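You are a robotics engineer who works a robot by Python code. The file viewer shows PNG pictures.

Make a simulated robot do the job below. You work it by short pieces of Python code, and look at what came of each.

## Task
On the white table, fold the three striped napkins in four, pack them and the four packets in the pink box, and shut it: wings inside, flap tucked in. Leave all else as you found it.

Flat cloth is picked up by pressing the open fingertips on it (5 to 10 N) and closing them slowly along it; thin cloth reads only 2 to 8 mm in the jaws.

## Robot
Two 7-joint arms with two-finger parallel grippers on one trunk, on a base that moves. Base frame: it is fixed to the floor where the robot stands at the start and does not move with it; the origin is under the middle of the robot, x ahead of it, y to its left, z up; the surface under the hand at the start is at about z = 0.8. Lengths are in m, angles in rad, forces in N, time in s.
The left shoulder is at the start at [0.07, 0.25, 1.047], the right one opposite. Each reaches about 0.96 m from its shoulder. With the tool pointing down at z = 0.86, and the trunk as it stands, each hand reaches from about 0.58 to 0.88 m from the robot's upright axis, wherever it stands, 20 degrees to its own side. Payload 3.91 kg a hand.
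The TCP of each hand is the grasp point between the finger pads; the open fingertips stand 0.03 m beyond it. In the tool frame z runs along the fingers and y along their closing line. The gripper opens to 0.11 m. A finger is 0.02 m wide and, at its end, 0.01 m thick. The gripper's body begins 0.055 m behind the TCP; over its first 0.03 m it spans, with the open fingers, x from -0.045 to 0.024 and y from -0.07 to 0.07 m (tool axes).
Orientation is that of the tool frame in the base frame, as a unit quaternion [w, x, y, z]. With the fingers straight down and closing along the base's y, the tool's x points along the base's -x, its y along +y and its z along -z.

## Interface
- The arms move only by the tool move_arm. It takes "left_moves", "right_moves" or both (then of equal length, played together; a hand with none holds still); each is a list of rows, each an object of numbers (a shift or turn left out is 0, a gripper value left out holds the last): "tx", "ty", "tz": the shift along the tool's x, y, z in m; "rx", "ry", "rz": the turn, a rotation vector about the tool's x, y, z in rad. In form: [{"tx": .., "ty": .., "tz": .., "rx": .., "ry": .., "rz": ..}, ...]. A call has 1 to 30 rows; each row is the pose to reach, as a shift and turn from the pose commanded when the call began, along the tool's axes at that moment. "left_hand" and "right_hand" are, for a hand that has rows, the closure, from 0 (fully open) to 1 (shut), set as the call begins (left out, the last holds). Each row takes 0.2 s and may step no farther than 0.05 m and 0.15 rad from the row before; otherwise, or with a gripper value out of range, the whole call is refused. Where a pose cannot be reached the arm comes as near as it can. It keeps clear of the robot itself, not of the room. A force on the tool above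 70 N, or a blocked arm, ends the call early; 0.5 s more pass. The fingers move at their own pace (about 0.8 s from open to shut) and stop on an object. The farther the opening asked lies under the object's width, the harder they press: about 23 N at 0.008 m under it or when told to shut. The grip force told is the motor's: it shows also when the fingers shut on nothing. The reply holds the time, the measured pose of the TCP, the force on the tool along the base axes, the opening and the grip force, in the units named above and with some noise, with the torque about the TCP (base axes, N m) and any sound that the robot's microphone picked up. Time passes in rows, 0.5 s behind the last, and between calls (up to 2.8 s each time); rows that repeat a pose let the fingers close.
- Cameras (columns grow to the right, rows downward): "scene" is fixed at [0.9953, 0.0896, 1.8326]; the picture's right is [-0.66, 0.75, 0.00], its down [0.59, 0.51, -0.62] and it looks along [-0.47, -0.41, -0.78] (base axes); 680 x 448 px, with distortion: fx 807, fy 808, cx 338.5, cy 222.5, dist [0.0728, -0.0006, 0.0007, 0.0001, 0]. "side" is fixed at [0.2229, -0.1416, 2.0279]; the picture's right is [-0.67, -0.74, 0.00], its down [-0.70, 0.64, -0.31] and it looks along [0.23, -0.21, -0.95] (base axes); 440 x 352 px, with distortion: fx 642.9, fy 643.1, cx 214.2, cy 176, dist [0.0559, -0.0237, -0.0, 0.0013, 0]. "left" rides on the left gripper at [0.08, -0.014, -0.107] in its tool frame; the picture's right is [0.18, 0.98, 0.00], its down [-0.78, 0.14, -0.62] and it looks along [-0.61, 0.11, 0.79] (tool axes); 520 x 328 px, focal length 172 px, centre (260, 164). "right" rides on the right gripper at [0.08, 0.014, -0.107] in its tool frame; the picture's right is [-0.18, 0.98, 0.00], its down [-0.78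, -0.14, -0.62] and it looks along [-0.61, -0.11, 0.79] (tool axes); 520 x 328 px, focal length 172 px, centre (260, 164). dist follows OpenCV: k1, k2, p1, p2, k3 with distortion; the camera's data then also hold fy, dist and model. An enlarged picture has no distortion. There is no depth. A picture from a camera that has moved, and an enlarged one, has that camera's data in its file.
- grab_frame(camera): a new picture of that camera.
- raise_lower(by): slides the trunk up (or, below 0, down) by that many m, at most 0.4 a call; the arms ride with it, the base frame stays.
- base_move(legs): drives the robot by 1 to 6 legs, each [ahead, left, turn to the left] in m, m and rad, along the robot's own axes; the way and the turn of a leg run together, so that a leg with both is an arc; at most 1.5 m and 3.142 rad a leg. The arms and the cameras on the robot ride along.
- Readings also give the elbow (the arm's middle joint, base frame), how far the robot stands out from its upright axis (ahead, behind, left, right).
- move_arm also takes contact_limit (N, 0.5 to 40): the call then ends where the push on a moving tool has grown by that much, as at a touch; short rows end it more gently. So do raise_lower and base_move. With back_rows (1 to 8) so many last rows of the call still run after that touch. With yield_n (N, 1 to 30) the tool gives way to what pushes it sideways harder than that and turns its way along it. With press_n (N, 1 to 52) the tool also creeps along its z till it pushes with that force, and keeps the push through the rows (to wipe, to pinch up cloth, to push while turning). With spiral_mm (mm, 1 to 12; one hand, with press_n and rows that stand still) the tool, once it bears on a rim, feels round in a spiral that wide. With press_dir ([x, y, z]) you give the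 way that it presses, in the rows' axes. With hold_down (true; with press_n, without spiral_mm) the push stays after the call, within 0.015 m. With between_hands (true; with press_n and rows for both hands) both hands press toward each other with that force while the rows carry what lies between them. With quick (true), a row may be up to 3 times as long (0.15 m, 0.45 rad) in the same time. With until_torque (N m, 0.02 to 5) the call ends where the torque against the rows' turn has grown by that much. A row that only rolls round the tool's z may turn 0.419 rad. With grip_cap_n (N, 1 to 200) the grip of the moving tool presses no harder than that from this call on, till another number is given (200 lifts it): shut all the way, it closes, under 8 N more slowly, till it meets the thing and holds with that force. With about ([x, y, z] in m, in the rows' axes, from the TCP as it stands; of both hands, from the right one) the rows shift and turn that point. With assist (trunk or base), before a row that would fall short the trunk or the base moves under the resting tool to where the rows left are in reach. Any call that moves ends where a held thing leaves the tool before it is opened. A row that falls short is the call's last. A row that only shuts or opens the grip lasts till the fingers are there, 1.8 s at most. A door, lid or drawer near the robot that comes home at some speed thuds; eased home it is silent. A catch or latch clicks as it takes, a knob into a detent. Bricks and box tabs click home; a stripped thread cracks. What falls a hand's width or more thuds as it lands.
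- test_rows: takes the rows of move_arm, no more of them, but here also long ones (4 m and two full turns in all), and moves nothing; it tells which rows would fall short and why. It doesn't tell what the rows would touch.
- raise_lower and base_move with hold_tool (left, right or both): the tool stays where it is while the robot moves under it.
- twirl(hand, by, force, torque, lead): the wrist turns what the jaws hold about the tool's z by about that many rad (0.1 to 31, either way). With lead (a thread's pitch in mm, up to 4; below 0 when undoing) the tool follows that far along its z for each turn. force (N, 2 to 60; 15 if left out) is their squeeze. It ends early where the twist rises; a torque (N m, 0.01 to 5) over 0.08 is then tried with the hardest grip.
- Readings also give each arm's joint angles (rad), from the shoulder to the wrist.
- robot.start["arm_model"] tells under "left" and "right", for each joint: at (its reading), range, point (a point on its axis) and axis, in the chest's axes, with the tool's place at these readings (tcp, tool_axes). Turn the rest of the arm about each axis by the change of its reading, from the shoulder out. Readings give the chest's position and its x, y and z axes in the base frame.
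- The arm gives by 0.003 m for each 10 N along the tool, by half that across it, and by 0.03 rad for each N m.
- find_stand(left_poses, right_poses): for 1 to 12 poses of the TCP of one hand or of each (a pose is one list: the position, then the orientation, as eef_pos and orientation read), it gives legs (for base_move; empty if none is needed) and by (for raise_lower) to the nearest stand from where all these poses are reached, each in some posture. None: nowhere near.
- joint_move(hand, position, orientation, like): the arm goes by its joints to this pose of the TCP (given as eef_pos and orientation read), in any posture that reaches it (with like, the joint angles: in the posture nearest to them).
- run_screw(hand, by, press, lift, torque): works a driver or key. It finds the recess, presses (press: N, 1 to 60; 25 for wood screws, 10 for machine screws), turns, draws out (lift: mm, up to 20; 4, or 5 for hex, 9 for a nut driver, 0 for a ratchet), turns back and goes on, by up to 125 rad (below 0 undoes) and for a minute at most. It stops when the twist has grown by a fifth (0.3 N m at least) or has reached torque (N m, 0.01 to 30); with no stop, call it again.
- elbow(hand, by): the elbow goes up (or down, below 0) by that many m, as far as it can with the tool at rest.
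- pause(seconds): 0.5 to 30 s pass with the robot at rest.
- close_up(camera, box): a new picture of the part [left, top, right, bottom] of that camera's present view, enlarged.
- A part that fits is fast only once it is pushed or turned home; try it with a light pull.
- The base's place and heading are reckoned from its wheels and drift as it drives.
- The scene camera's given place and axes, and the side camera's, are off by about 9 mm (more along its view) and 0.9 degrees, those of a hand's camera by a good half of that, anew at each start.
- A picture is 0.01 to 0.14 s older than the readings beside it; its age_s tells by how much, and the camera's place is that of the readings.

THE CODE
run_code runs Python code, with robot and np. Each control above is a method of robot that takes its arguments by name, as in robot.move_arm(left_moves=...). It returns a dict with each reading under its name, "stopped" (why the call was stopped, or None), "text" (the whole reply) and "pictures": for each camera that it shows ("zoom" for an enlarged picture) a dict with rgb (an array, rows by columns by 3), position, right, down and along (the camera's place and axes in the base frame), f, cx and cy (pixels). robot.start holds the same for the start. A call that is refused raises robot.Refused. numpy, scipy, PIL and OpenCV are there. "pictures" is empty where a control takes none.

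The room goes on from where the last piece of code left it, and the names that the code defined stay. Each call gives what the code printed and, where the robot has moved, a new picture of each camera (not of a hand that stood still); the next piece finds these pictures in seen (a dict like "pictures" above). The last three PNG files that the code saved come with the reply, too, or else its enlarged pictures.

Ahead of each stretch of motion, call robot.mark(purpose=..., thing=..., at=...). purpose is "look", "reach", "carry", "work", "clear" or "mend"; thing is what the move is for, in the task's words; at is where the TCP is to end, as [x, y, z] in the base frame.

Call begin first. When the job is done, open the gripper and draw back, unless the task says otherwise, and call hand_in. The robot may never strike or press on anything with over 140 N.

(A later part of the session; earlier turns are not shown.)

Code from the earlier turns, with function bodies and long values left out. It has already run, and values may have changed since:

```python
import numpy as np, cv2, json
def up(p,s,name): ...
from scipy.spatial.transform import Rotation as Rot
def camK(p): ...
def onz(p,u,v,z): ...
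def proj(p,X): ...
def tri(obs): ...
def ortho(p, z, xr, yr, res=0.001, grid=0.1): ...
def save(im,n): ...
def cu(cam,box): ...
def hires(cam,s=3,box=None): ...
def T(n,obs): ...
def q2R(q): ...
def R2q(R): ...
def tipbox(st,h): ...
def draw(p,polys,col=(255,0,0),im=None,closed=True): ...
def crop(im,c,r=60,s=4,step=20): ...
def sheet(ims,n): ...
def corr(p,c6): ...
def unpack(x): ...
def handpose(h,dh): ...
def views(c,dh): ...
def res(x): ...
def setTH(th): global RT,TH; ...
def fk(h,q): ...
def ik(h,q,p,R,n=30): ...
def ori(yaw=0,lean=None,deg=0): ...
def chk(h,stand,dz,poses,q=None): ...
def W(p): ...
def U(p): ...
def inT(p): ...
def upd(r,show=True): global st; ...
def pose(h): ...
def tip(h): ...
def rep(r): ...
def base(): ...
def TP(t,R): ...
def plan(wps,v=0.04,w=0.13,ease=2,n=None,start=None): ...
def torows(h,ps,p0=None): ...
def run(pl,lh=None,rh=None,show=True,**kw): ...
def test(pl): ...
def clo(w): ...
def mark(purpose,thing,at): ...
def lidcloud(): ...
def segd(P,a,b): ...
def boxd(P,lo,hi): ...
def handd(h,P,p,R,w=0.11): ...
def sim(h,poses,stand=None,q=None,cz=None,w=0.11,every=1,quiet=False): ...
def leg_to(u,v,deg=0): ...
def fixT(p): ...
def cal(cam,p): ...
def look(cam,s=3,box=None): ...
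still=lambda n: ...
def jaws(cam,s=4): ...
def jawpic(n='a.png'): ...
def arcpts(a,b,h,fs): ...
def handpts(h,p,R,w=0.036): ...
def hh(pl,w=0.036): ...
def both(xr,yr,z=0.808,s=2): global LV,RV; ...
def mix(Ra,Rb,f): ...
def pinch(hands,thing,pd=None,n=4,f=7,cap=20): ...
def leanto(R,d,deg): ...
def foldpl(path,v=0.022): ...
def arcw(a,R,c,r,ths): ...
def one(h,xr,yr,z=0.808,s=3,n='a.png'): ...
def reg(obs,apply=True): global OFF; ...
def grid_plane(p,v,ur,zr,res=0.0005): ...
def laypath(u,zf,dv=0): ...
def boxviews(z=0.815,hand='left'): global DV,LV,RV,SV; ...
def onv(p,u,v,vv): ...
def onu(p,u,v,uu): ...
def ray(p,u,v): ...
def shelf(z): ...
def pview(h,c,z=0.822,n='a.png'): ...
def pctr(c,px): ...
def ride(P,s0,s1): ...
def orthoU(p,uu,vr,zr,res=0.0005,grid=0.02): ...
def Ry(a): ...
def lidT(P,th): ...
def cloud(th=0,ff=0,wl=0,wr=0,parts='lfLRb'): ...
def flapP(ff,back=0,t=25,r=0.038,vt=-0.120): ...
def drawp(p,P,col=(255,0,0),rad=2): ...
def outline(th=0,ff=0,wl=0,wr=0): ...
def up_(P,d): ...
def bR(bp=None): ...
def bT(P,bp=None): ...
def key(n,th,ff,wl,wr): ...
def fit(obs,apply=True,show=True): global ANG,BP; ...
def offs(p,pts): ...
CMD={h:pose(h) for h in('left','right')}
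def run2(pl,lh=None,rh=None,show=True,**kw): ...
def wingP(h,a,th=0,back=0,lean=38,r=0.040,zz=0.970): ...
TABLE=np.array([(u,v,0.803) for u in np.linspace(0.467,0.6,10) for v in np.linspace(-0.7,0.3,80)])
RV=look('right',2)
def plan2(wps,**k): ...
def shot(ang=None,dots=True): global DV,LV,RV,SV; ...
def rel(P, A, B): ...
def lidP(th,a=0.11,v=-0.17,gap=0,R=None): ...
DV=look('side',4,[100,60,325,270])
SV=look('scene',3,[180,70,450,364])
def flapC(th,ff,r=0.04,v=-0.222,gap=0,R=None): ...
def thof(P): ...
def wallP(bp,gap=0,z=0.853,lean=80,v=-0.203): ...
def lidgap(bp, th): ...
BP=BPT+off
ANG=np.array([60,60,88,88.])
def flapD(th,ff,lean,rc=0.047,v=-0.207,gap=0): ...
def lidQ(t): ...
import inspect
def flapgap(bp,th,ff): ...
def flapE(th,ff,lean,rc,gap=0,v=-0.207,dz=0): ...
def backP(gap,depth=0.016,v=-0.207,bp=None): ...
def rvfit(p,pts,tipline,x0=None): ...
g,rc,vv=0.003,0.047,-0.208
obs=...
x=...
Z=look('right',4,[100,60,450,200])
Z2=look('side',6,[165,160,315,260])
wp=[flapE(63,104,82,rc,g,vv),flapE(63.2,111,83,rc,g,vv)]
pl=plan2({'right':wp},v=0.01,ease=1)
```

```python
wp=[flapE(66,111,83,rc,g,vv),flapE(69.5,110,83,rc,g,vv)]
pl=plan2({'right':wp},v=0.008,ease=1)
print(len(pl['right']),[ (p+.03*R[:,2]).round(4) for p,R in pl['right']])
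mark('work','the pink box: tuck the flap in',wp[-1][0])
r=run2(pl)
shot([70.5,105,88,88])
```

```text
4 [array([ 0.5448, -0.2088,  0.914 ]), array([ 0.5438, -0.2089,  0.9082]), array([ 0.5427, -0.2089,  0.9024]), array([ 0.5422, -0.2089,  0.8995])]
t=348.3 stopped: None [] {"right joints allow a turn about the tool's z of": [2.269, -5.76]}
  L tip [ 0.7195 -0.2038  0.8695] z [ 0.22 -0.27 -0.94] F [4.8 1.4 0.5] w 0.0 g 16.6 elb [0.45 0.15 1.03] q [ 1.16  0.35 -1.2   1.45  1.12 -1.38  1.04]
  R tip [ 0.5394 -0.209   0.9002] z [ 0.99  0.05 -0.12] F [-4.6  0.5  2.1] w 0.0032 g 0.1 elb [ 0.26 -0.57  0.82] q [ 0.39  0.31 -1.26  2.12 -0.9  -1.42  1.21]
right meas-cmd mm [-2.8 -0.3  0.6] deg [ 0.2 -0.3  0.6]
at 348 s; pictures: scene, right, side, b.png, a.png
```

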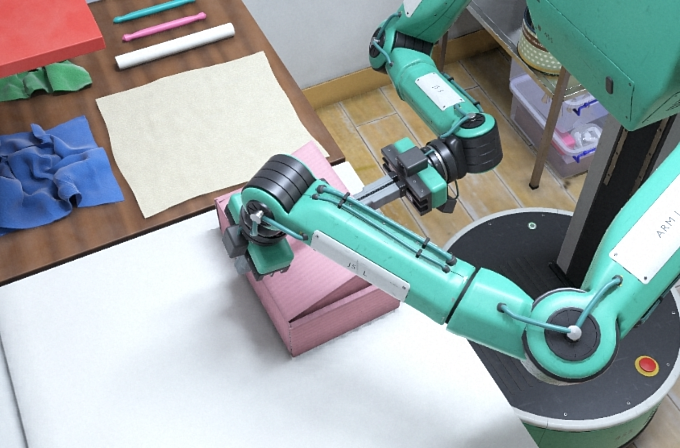

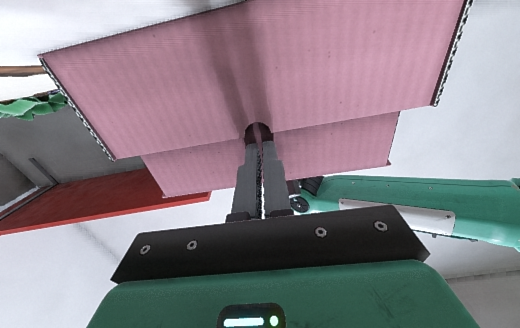

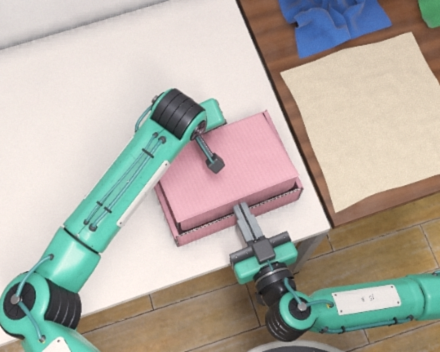

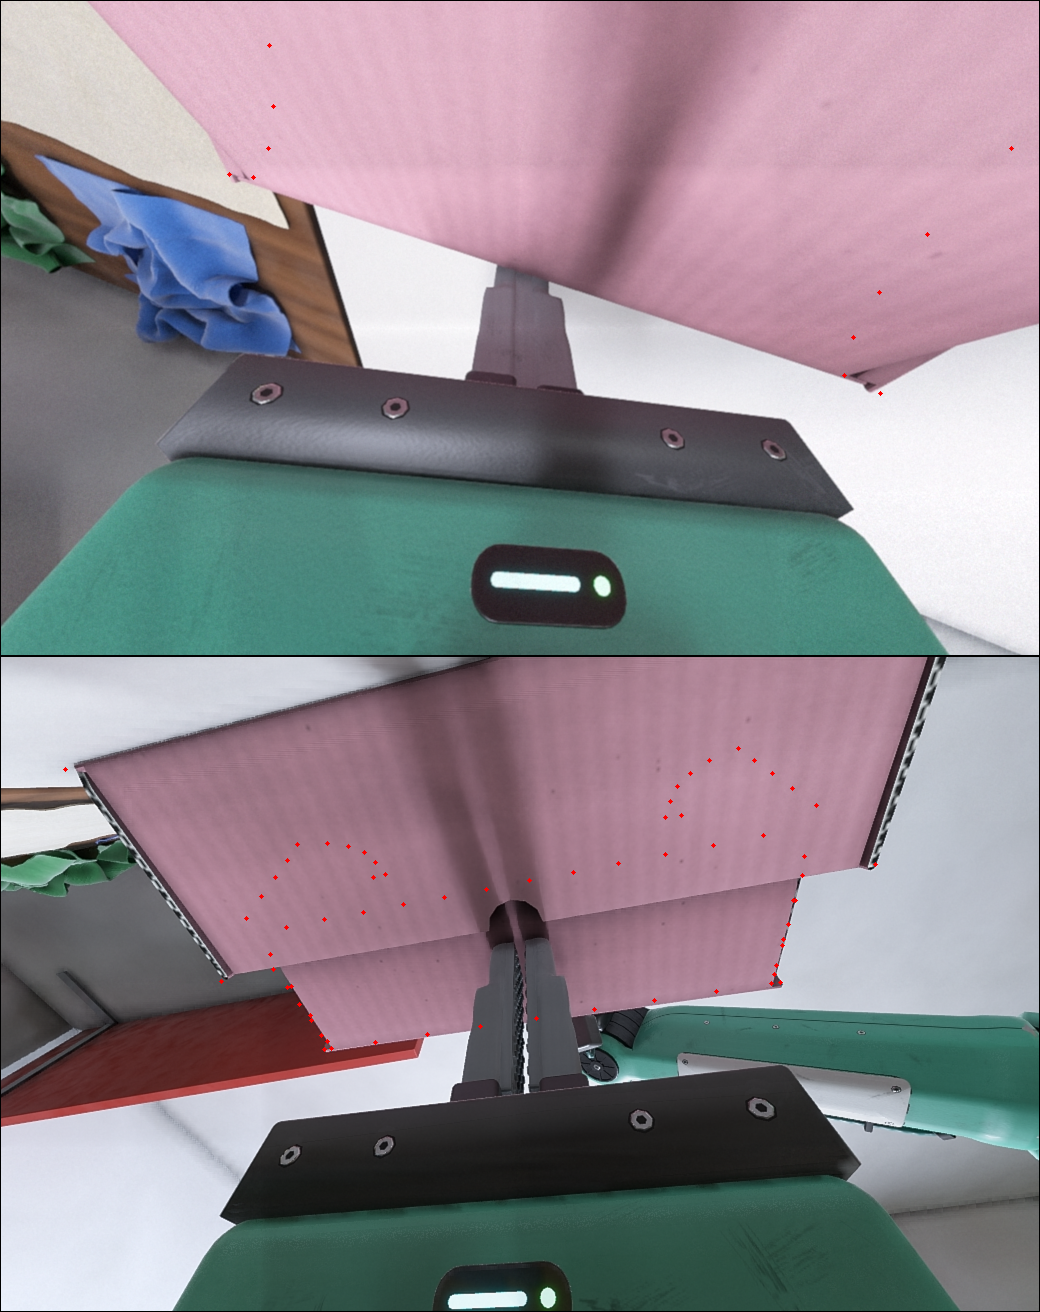

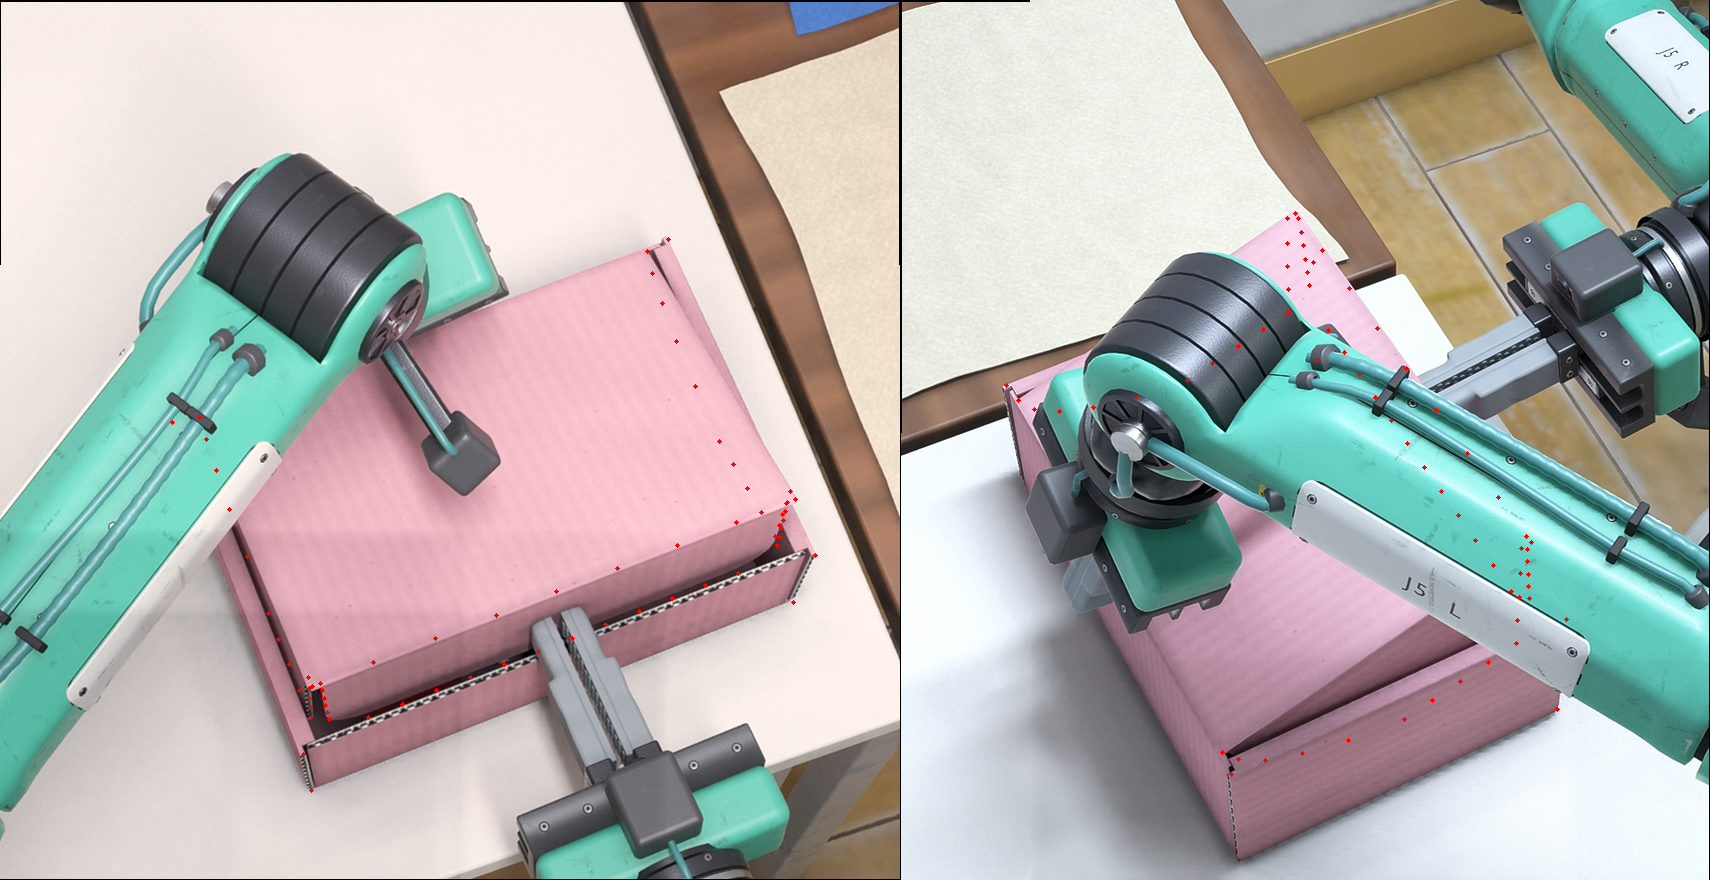

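```python
ANG=np.array([70.3,105,88,88.]); BP=BP+[0.0008,0,0]
pR,RR_=CMD['right']; tR=pR+.03*RR_[:,2]
Rr=lambda lean,yaw: Rot.from_euler('z',yaw,degrees=True).as_matrix()@ori(0,(-1,0),lean)
wpR=[TP(tR+[-0.014,0,0.001],RR_),TP(tR+[-0.04,-0.01,0.002],Rr(83,5)),TP(tR+[-0.06,-0.025,0.002],Rr(83,9)),TP(tR+[-0.07,-0.04,0.002],Rr(83,12)),TP(tR+[-0.075,-0.05,0.002],Rr(83,14))]
wpL=[backP(0.001,0.014),backP(0.004,-0.014),lidP(70.3,0.04,v=-0.207,gap=0.018),lidP(70.3,0.11,v=-0.207,gap=0.018),lidP(70.3,0.145,v=-0.207,gap=0.010)]
pl=plan2({'left':wpL,'right':wpR},v=0.03,ease=1)
print(len(pl['left']),hh(pl,0.003)); test(pl)
OBST=np.vstack([bT(cloud(70.3,100,88,88)),bT(np.array([(0.692,v,z) for v in np.linspace(-.335,-.079,60) for z in np.linspace(.81,.881,12)]))]); sim('left',pl['left'],w=0.003);
OBST=np.vstack([OBST,TABLE]); sim('right',pl['right'],w=0.003);
print(hh({'left':[lidP(90,0.145,v=-0.207)],'right':[wpR[-1]]},0.003))
print([j['range'] for j in robot.start['arm_model']['right']['joints']] if 'joints' in robot.start['arm_model']['right'] else robot.start['arm_model']['right'].keys())
```

```text
8 [0.088 0.122 0.134 0.134 0.136 0.138 0.124 0.114]
8 rows; every row is in reach
l [ 0.721 -0.204  0.872] err 0.000 arm 0.097 hand 0.000 [ 1.15  0.35 -1.2   1.45  1.12 -1.38  1.04] elb [0.46 0.15 1.03]
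l [ 0.718 -0.197  0.895] err 0.000 arm 0.115 hand 0.008 [ 1.18  0.37 -1.18  1.48  1.15 -1.42  1.05] elb [0.46 0.16 1.04]
l [ 0.7   -0.204  0.911] err 0.000 arm 0.121 hand 0.018 [ 1.19  0.38 -1.17  1.55  1.15 -1.45  1.11] elb [0.46 0.16 1.04]
l [ 0.675 -0.209  0.921] err 0.000 arm 0.124 hand 0.019 [ 1.19  0.39 -1.17  1.64  1.15 -1.48  1.18] elb [0.46 0.17 1.04]
l [ 0.649 -0.21   0.932] err 0.000 arm 0.130 hand 0.021 [ 1.19  0.41 -1.17  1.73  1.15 -1.52  1.24] elb [0.46 0.18 1.04]
l [ 0.623 -0.211  0.94 ] err 0.000 arm 0.135 hand 0.019 [ 1.18  0.43 -1.17  1.81  1.15 -1.55  1.3 ] elb [0.45 0.18 1.04]
l [ 0.595 -0.212  0.944] err 0.000 arm 0.139 hand 0.015 [ 1.17  0.44 -1.17  1.9   1.15 -1.57  1.37] elb [0.45 0.19 1.04]
l [ 0.581 -0.213  0.945] err 0.000 arm 0.141 hand 0.011 [ 1.17  0.45 -1.17  1.94  1.15 -1.58  1.4 ] elb [0.45 0.19 1.04]
r [ 0.528 -0.209  0.9  ] err 0.000 arm 0.149 hand 0.013 [ 0.38  0.3  -1.28  2.14 -0.91 -1.44  1.2 ] elb [ 0.25 -0.57  0.82]
r [ 0.505 -0.217  0.901] err 0.000 arm 0.167 hand 0.033 [ 0.35  0.35 -1.31  2.2  -0.93 -1.43  1.2 ] elb [ 0.24 -0.59  0.82]
r [ 0.488 -0.229  0.901] err 0.000 arm 0.179 hand 0.049 [ 0.33  0.42 -1.33  2.26 -0.93 -1.4   1.21] elb [ 0.23 -0.61  0.82]
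r [ 0.48  -0.236  0.901] err 0.000 arm 0.184 hand 0.056 [ 0.33  0.46 -1.34  2.3  -0.92 -1.37  1.22] elb [ 0.22 -0.63  0.83]
r [ 0.476 -0.242  0.901] err 0.000 arm 0.187 hand 0.060 [ 0.33  0.49 -1.34  2.32 -0.92 -1.35  1.23] elb [ 0.22 -0.64  0.84]
r [ 0.473 -0.248  0.901] err 0.000 arm 0.190 hand 0.063 [ 0.32  0.52 -1.34  2.34 -0.91 -1.33  1.24] elb [ 0.22 -0.65  0.84]
r [ 0.469 -0.255  0.901] err 0.000 arm 0.194 hand 0.067 [ 0.32  0.57 -1.35  2.36 -0.91 -1.3   1.26] elb [ 0.22 -0.66  0.85]
r [ 0.467 -0.259  0.901] err 0.000 arm 0.196 hand 0.069 [ 0.32  0.59 -1.35  2.37 -0.9  -1.29  1.26] elb [ 0.22 -0.67  0.85]
[0.08]
dict_keys(['at', 'range', 'point', 'axis', 'slides', 'tcp', 'tool_axes'])
at 348 s; pictures: scene, side
```

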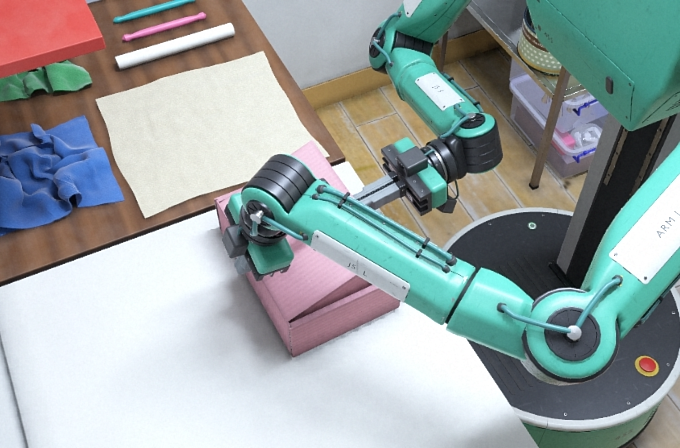

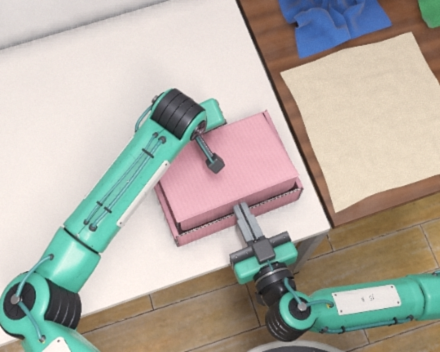

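```python
SC=look('scene',1)
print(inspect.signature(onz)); 
try: print('rack foot',onz(SC,533,187,0),'rack top',onz(SC,565,70,0.6), 'wood corner',onz(SC,343,160,0.80))
except Exception as e: print(e)
print(robot.start['arm_model']['right']['range'])
```

```text
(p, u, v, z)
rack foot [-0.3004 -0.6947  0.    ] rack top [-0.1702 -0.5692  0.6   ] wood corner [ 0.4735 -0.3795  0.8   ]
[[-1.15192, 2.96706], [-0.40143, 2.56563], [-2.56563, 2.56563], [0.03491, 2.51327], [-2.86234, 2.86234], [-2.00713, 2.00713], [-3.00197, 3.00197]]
at 348 s; pictures: 2517_zoom.png
```

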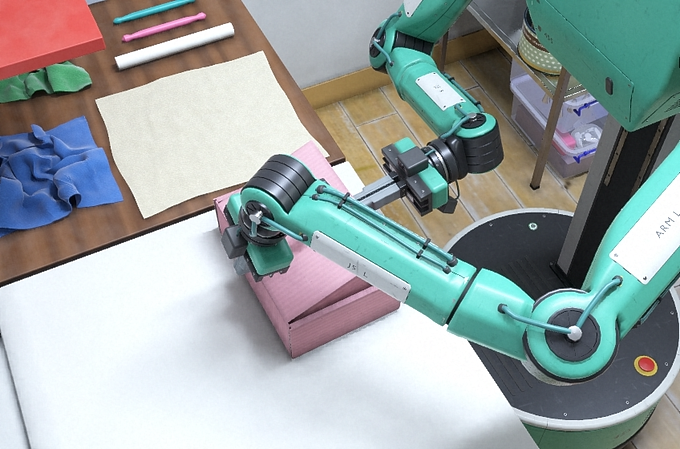

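```python
print(np.array([handd('left',handpts('right',*b,0.11),*a,0.003).min() for a,b in zip(pl['left']+[lidP(90,0.145,v=-0.207)],pl['right']+[wpR[-1]])]).round(3))
mark('reach','the pink box: its lid, to press it shut',wpL[-1][0])
r=run2(pl,rh=0)
shot([70.3,100,88,88])
```

```text
[0.096 0.123 0.135 0.135 0.135 0.135 0.13  0.122 0.076]
t=350.5 stopped: None [] {"left joints allow a turn about the tool's z of": [4.538, -1.92], "right joints allow a turn about the tool's z of": [2.967, -5.061]}
  L tip [ 0.5822 -0.2129  0.945 ] z [ 0.21 -0.27 -0.94] F [0.6 1.1 0.2] w 0.0 g 16.5 elb [0.45 0.19 1.04] q [ 1.18  0.44 -1.17  1.94  1.14 -1.58  1.4 ]
  R tip [ 0.4671 -0.26    0.9006] z [ 0.96  0.25 -0.12] F [ 1.3  0.1 -0.6] w 0.1096 g 0.1 elb [ 0.22 -0.68  0.85] q [ 0.33  0.6  -1.36  2.37 -0.91 -1.29  1.27]
left meas-cmd mm [ 0.7 -0.1 -0.4] deg [-0.  -0.2 -0.1]
right meas-cmd mm [-0.  -1.2 -0.9] deg [-0.1 -0.1  0.4]
at 351 s; pictures: scene, right, left, side, b.png, a.png
```

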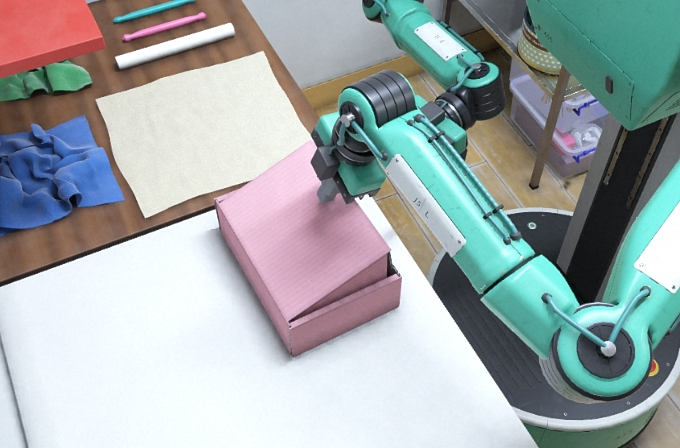

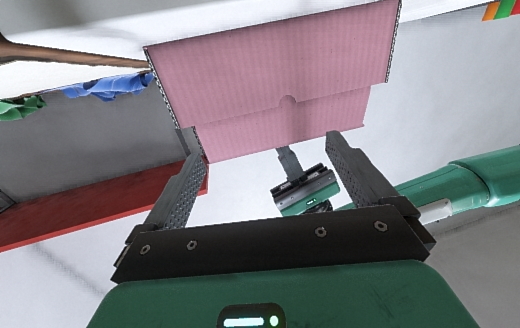

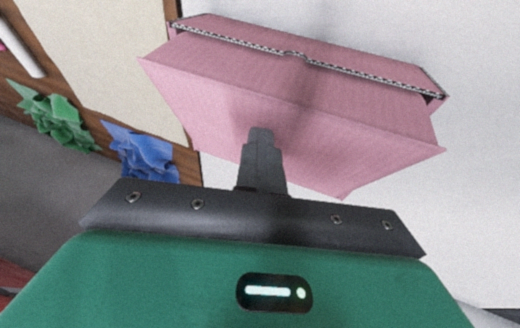

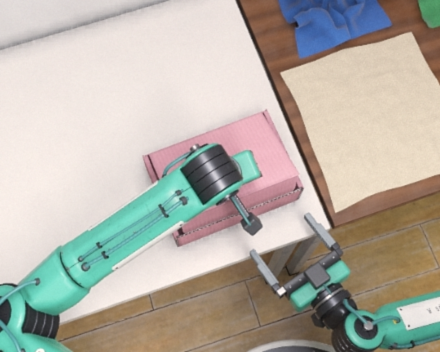

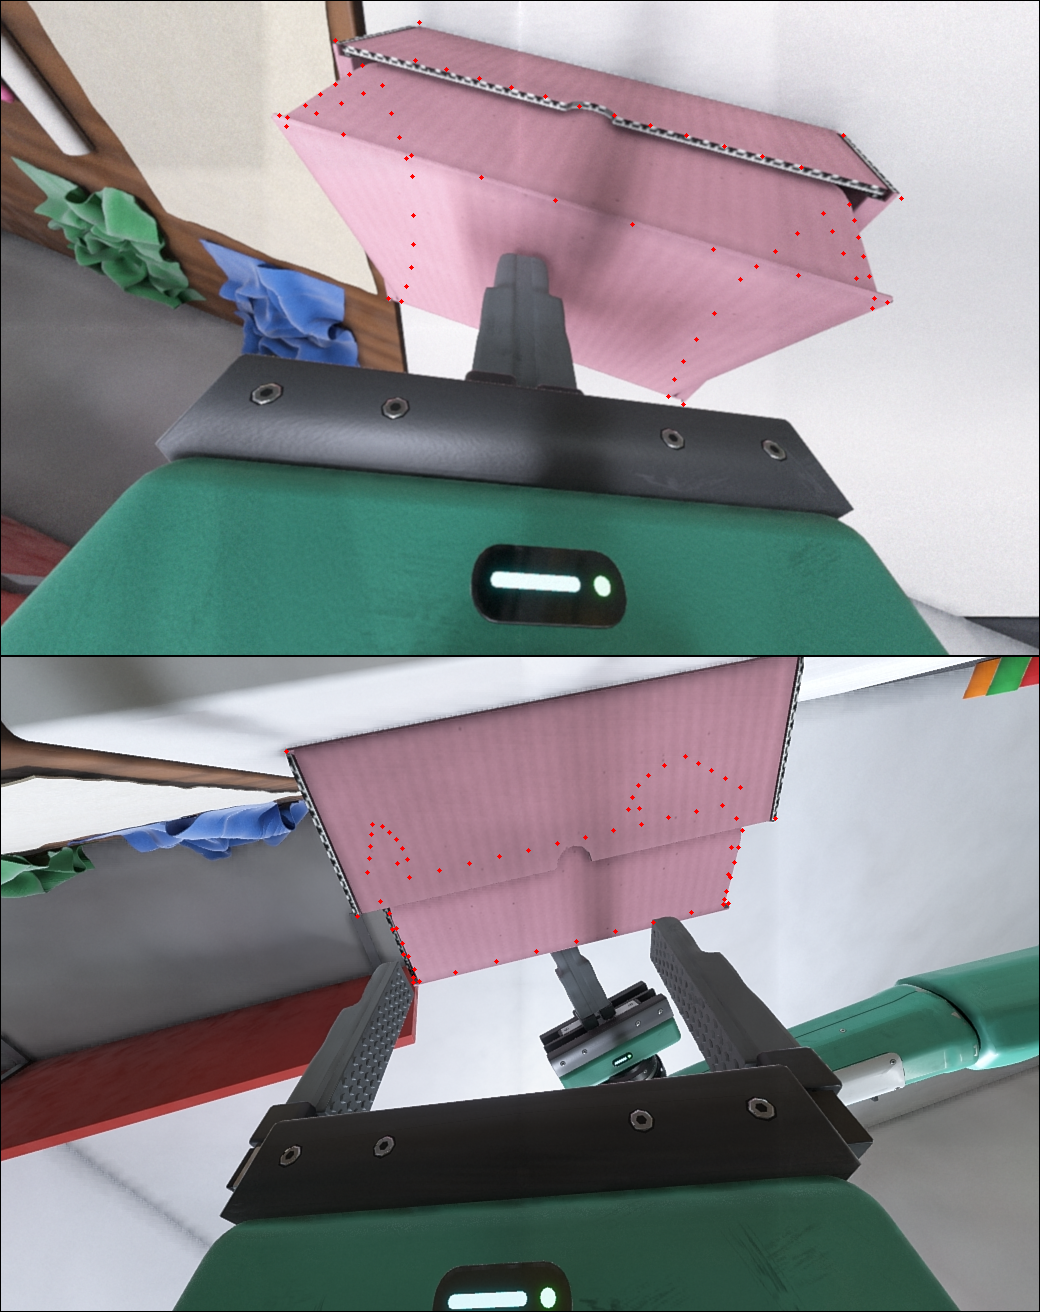

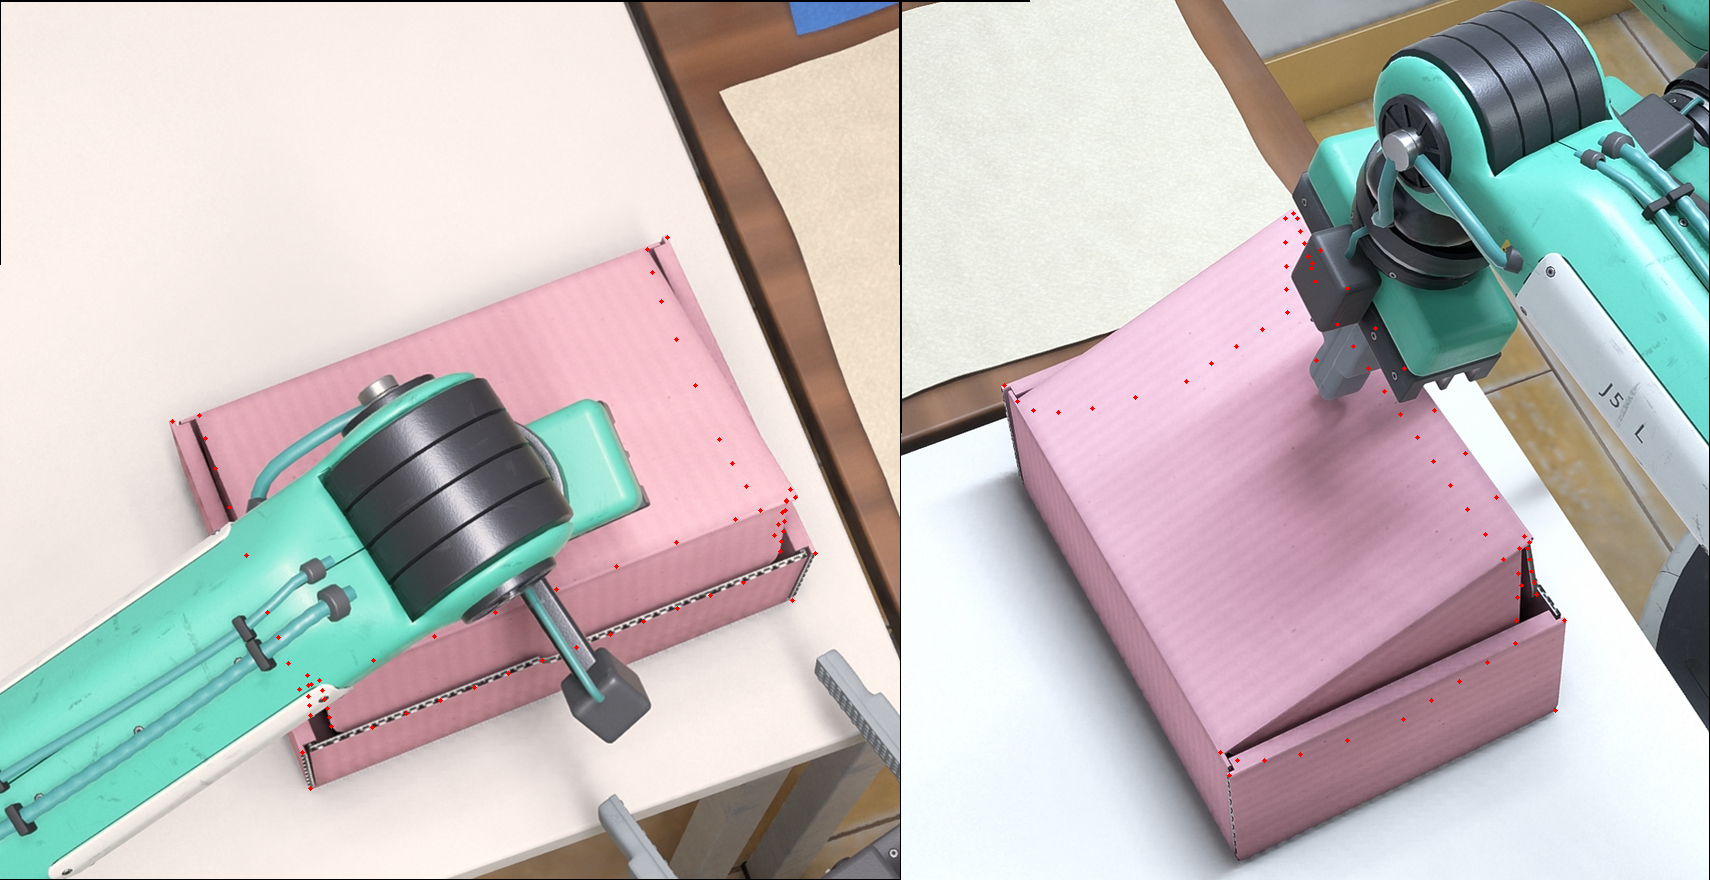

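```python
wp=[lidP(th,0.145,v=-0.207,gap=gp) for th,gp in((71,0.002),(76,0.002),(81,0.002),(86,0.002),(90,-0.003))]
pl=plan2({'left':wp},v=0.012,ease=1)
print(len(pl['left']),[(p+.03*R[:,2]).round(3) for p,R in pl['left']])
mark('work','the pink box: press the lid shut',wp[-1][0])
r=run2(pl,contact_limit=12)
print(r['text'][:400])
shot([90,90,88,88],dots=False); print(lidgap(BP,90))
```

```text
7 [array([ 0.58 , -0.213,  0.941]), array([ 0.576, -0.213,  0.931]), array([ 0.573, -0.213,  0.921]), array([ 0.571, -0.213,  0.91 ]), array([ 0.57 , -0.213,  0.9  ]), array([ 0.569, -0.213,  0.889]), array([ 0.569, -0.213,  0.884])]
t=353.4 stopped: None [] {"left joints allow a turn about the tool's z of": [4.538, -2.094]}
  L tip [ 0.57   -0.2136  0.8845] z [ 0.21 -0.27 -0.94] F [0.5 0.5 2.5] w 0.0 g 16.3 elb [0.43 0.19 1.01] q [ 1.08  0.46 -1.23  1.95  1.03 -1.5   1.4 ]
  R tip [ 0.4669 -0.2599  0.9006] z [ 0.96  0.25 -0.12] F [ 1.2 -0.3 -0.5] w 0.1096 g 0.1 elb [ 0.22 -0.68  0.85] q [ 0.33  0.6  -1.36  2.37 -0.91 -1.29  1.27]
left meas-cmd mm [ 0.8 -0.2  0.2] deg [-0.1 -0.3 -0.1]
time_s: 353.4
left_eef_pos: [0.4609, -0.3993, 0.9126]
left_orientation: [0.077, 0.161, 0.971, -0.158]
left_force: [0.7, 0.3, 2.5]
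left_wrist_torque: [-0.08, 0.15, -0.04]
left_gripper_width: 0.0
left_gripper_force: 16.3
left_joint angles: [1.077, 0.461, -1.225, 1.95, 1.035, -1.504, 1.395]
left_elbow: [0.48, 0.0229, 1.0078]
right_eef_pos: [0.3214, -0.4111, 0.9042]
right_orientation: [0.662, 0.045, 0
(np.float64(-0.0028), np.float64(0.1441))
at 353 s; pictures: scene, left, side, b.png, a.png
```

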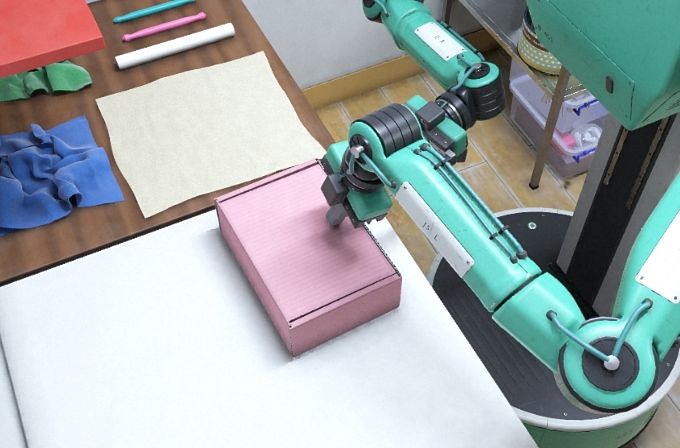

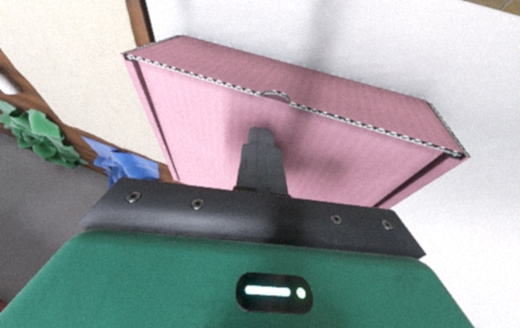

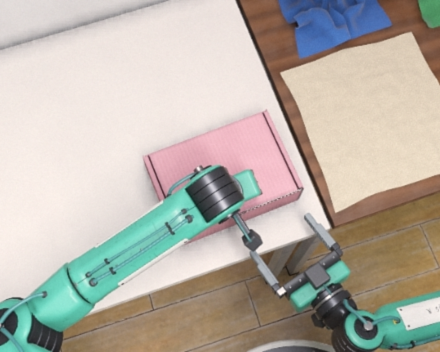

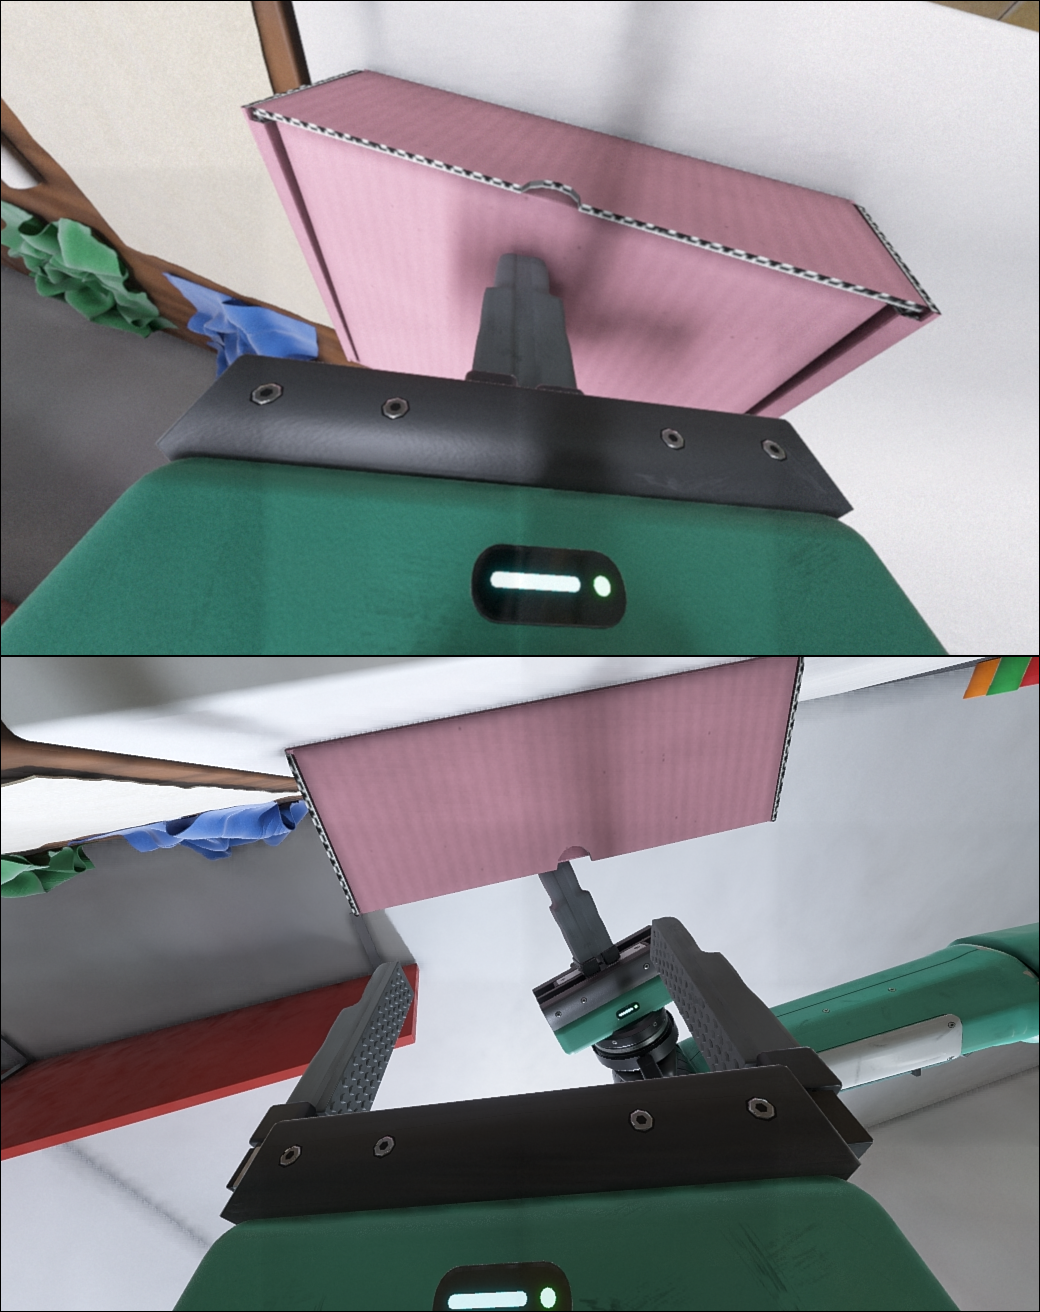

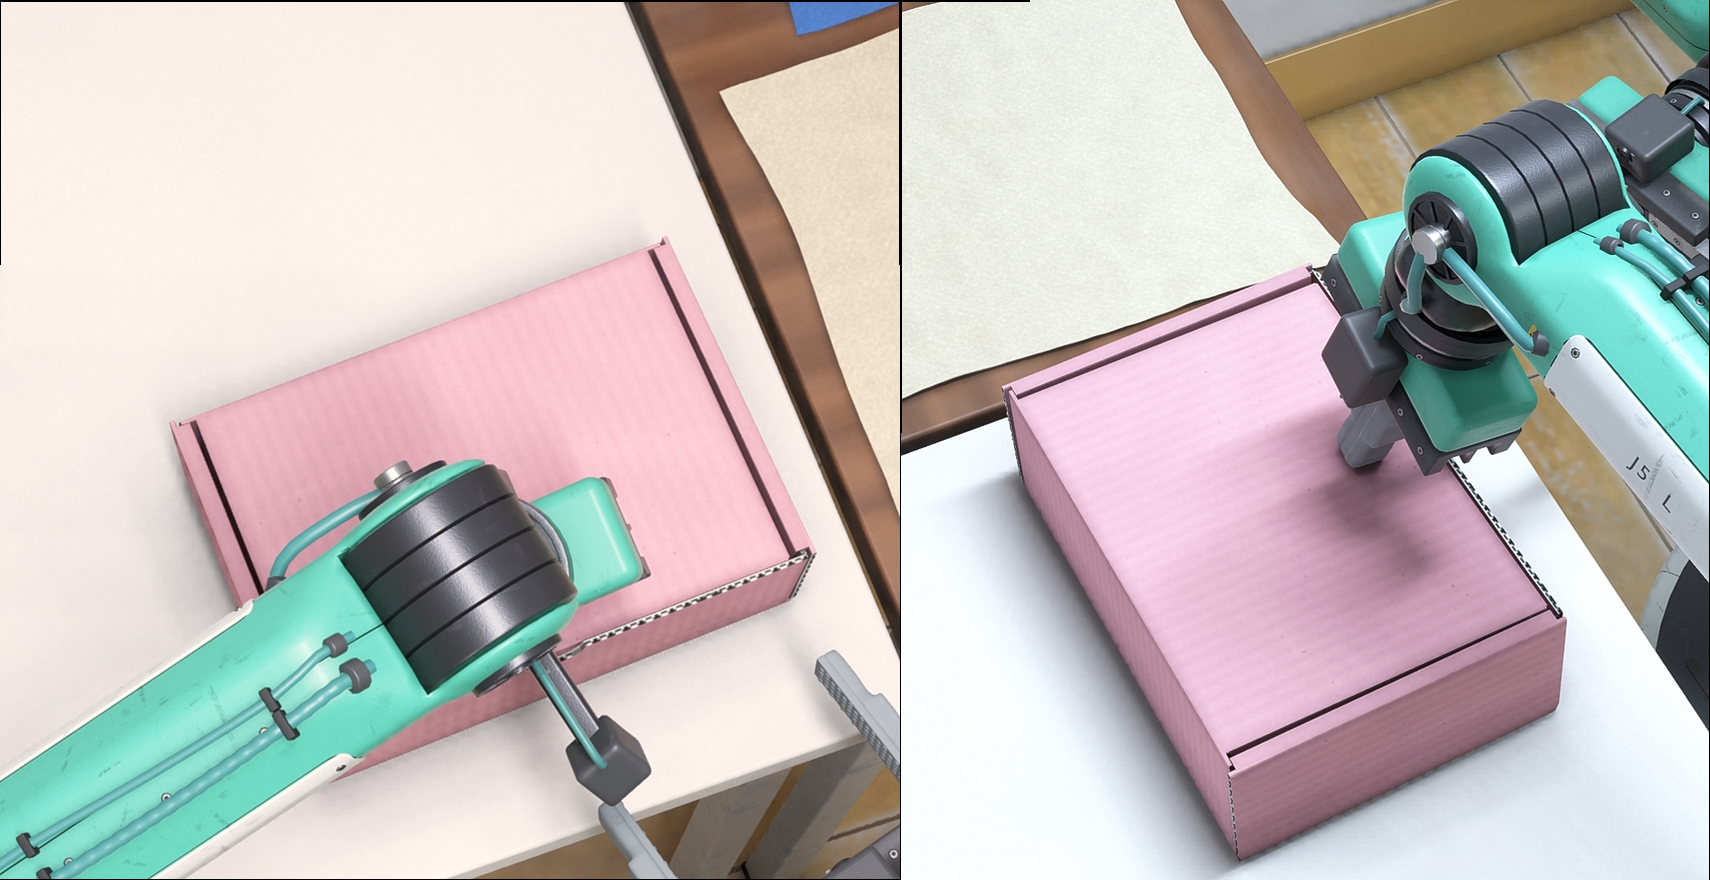

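```python
pL,RL_=CMD['left']; tL=pL+.03*RL_[:,2]
wp=[TP(tL+[0,0.002,0.02],RL_),TP(tL+[-0.002,0.015,0.05],RL_)]
pl=plan2({'left':wp},v=0.025,ease=1)
mark('clear','the pink box',wp[-1][0])
r=run2(pl)
shot([90,90,88,88],dots=False)
```

```text
t=354.5 stopped: None [] {"left joints allow a turn about the tool's z of": [4.538, -1.92]}
  L tip [ 0.5672 -0.1986  0.934 ] z [ 0.21 -0.27 -0.94] F [0.5 0.9 0.1] w 0.0 g 16.9 elb [0.43 0.21 1.03] q [ 1.15  0.49 -1.18  2.    1.13 -1.57  1.41]
  R tip [ 0.4669 -0.2599  0.9006] z [ 0.96  0.25 -0.12] F [ 1.2 -0.2 -0.5] w 0.1096 g 0.1 elb [ 0.22 -0.68  0.85] q [ 0.33  0.6  -1.36  2.37 -0.91 -1.29  1.27]
left meas-cmd mm [ 0.  -0.2 -0.2] deg [-0.  -0.2 -0.1]
at 355 s; pictures: scene, left, side, b.png, a.png
```

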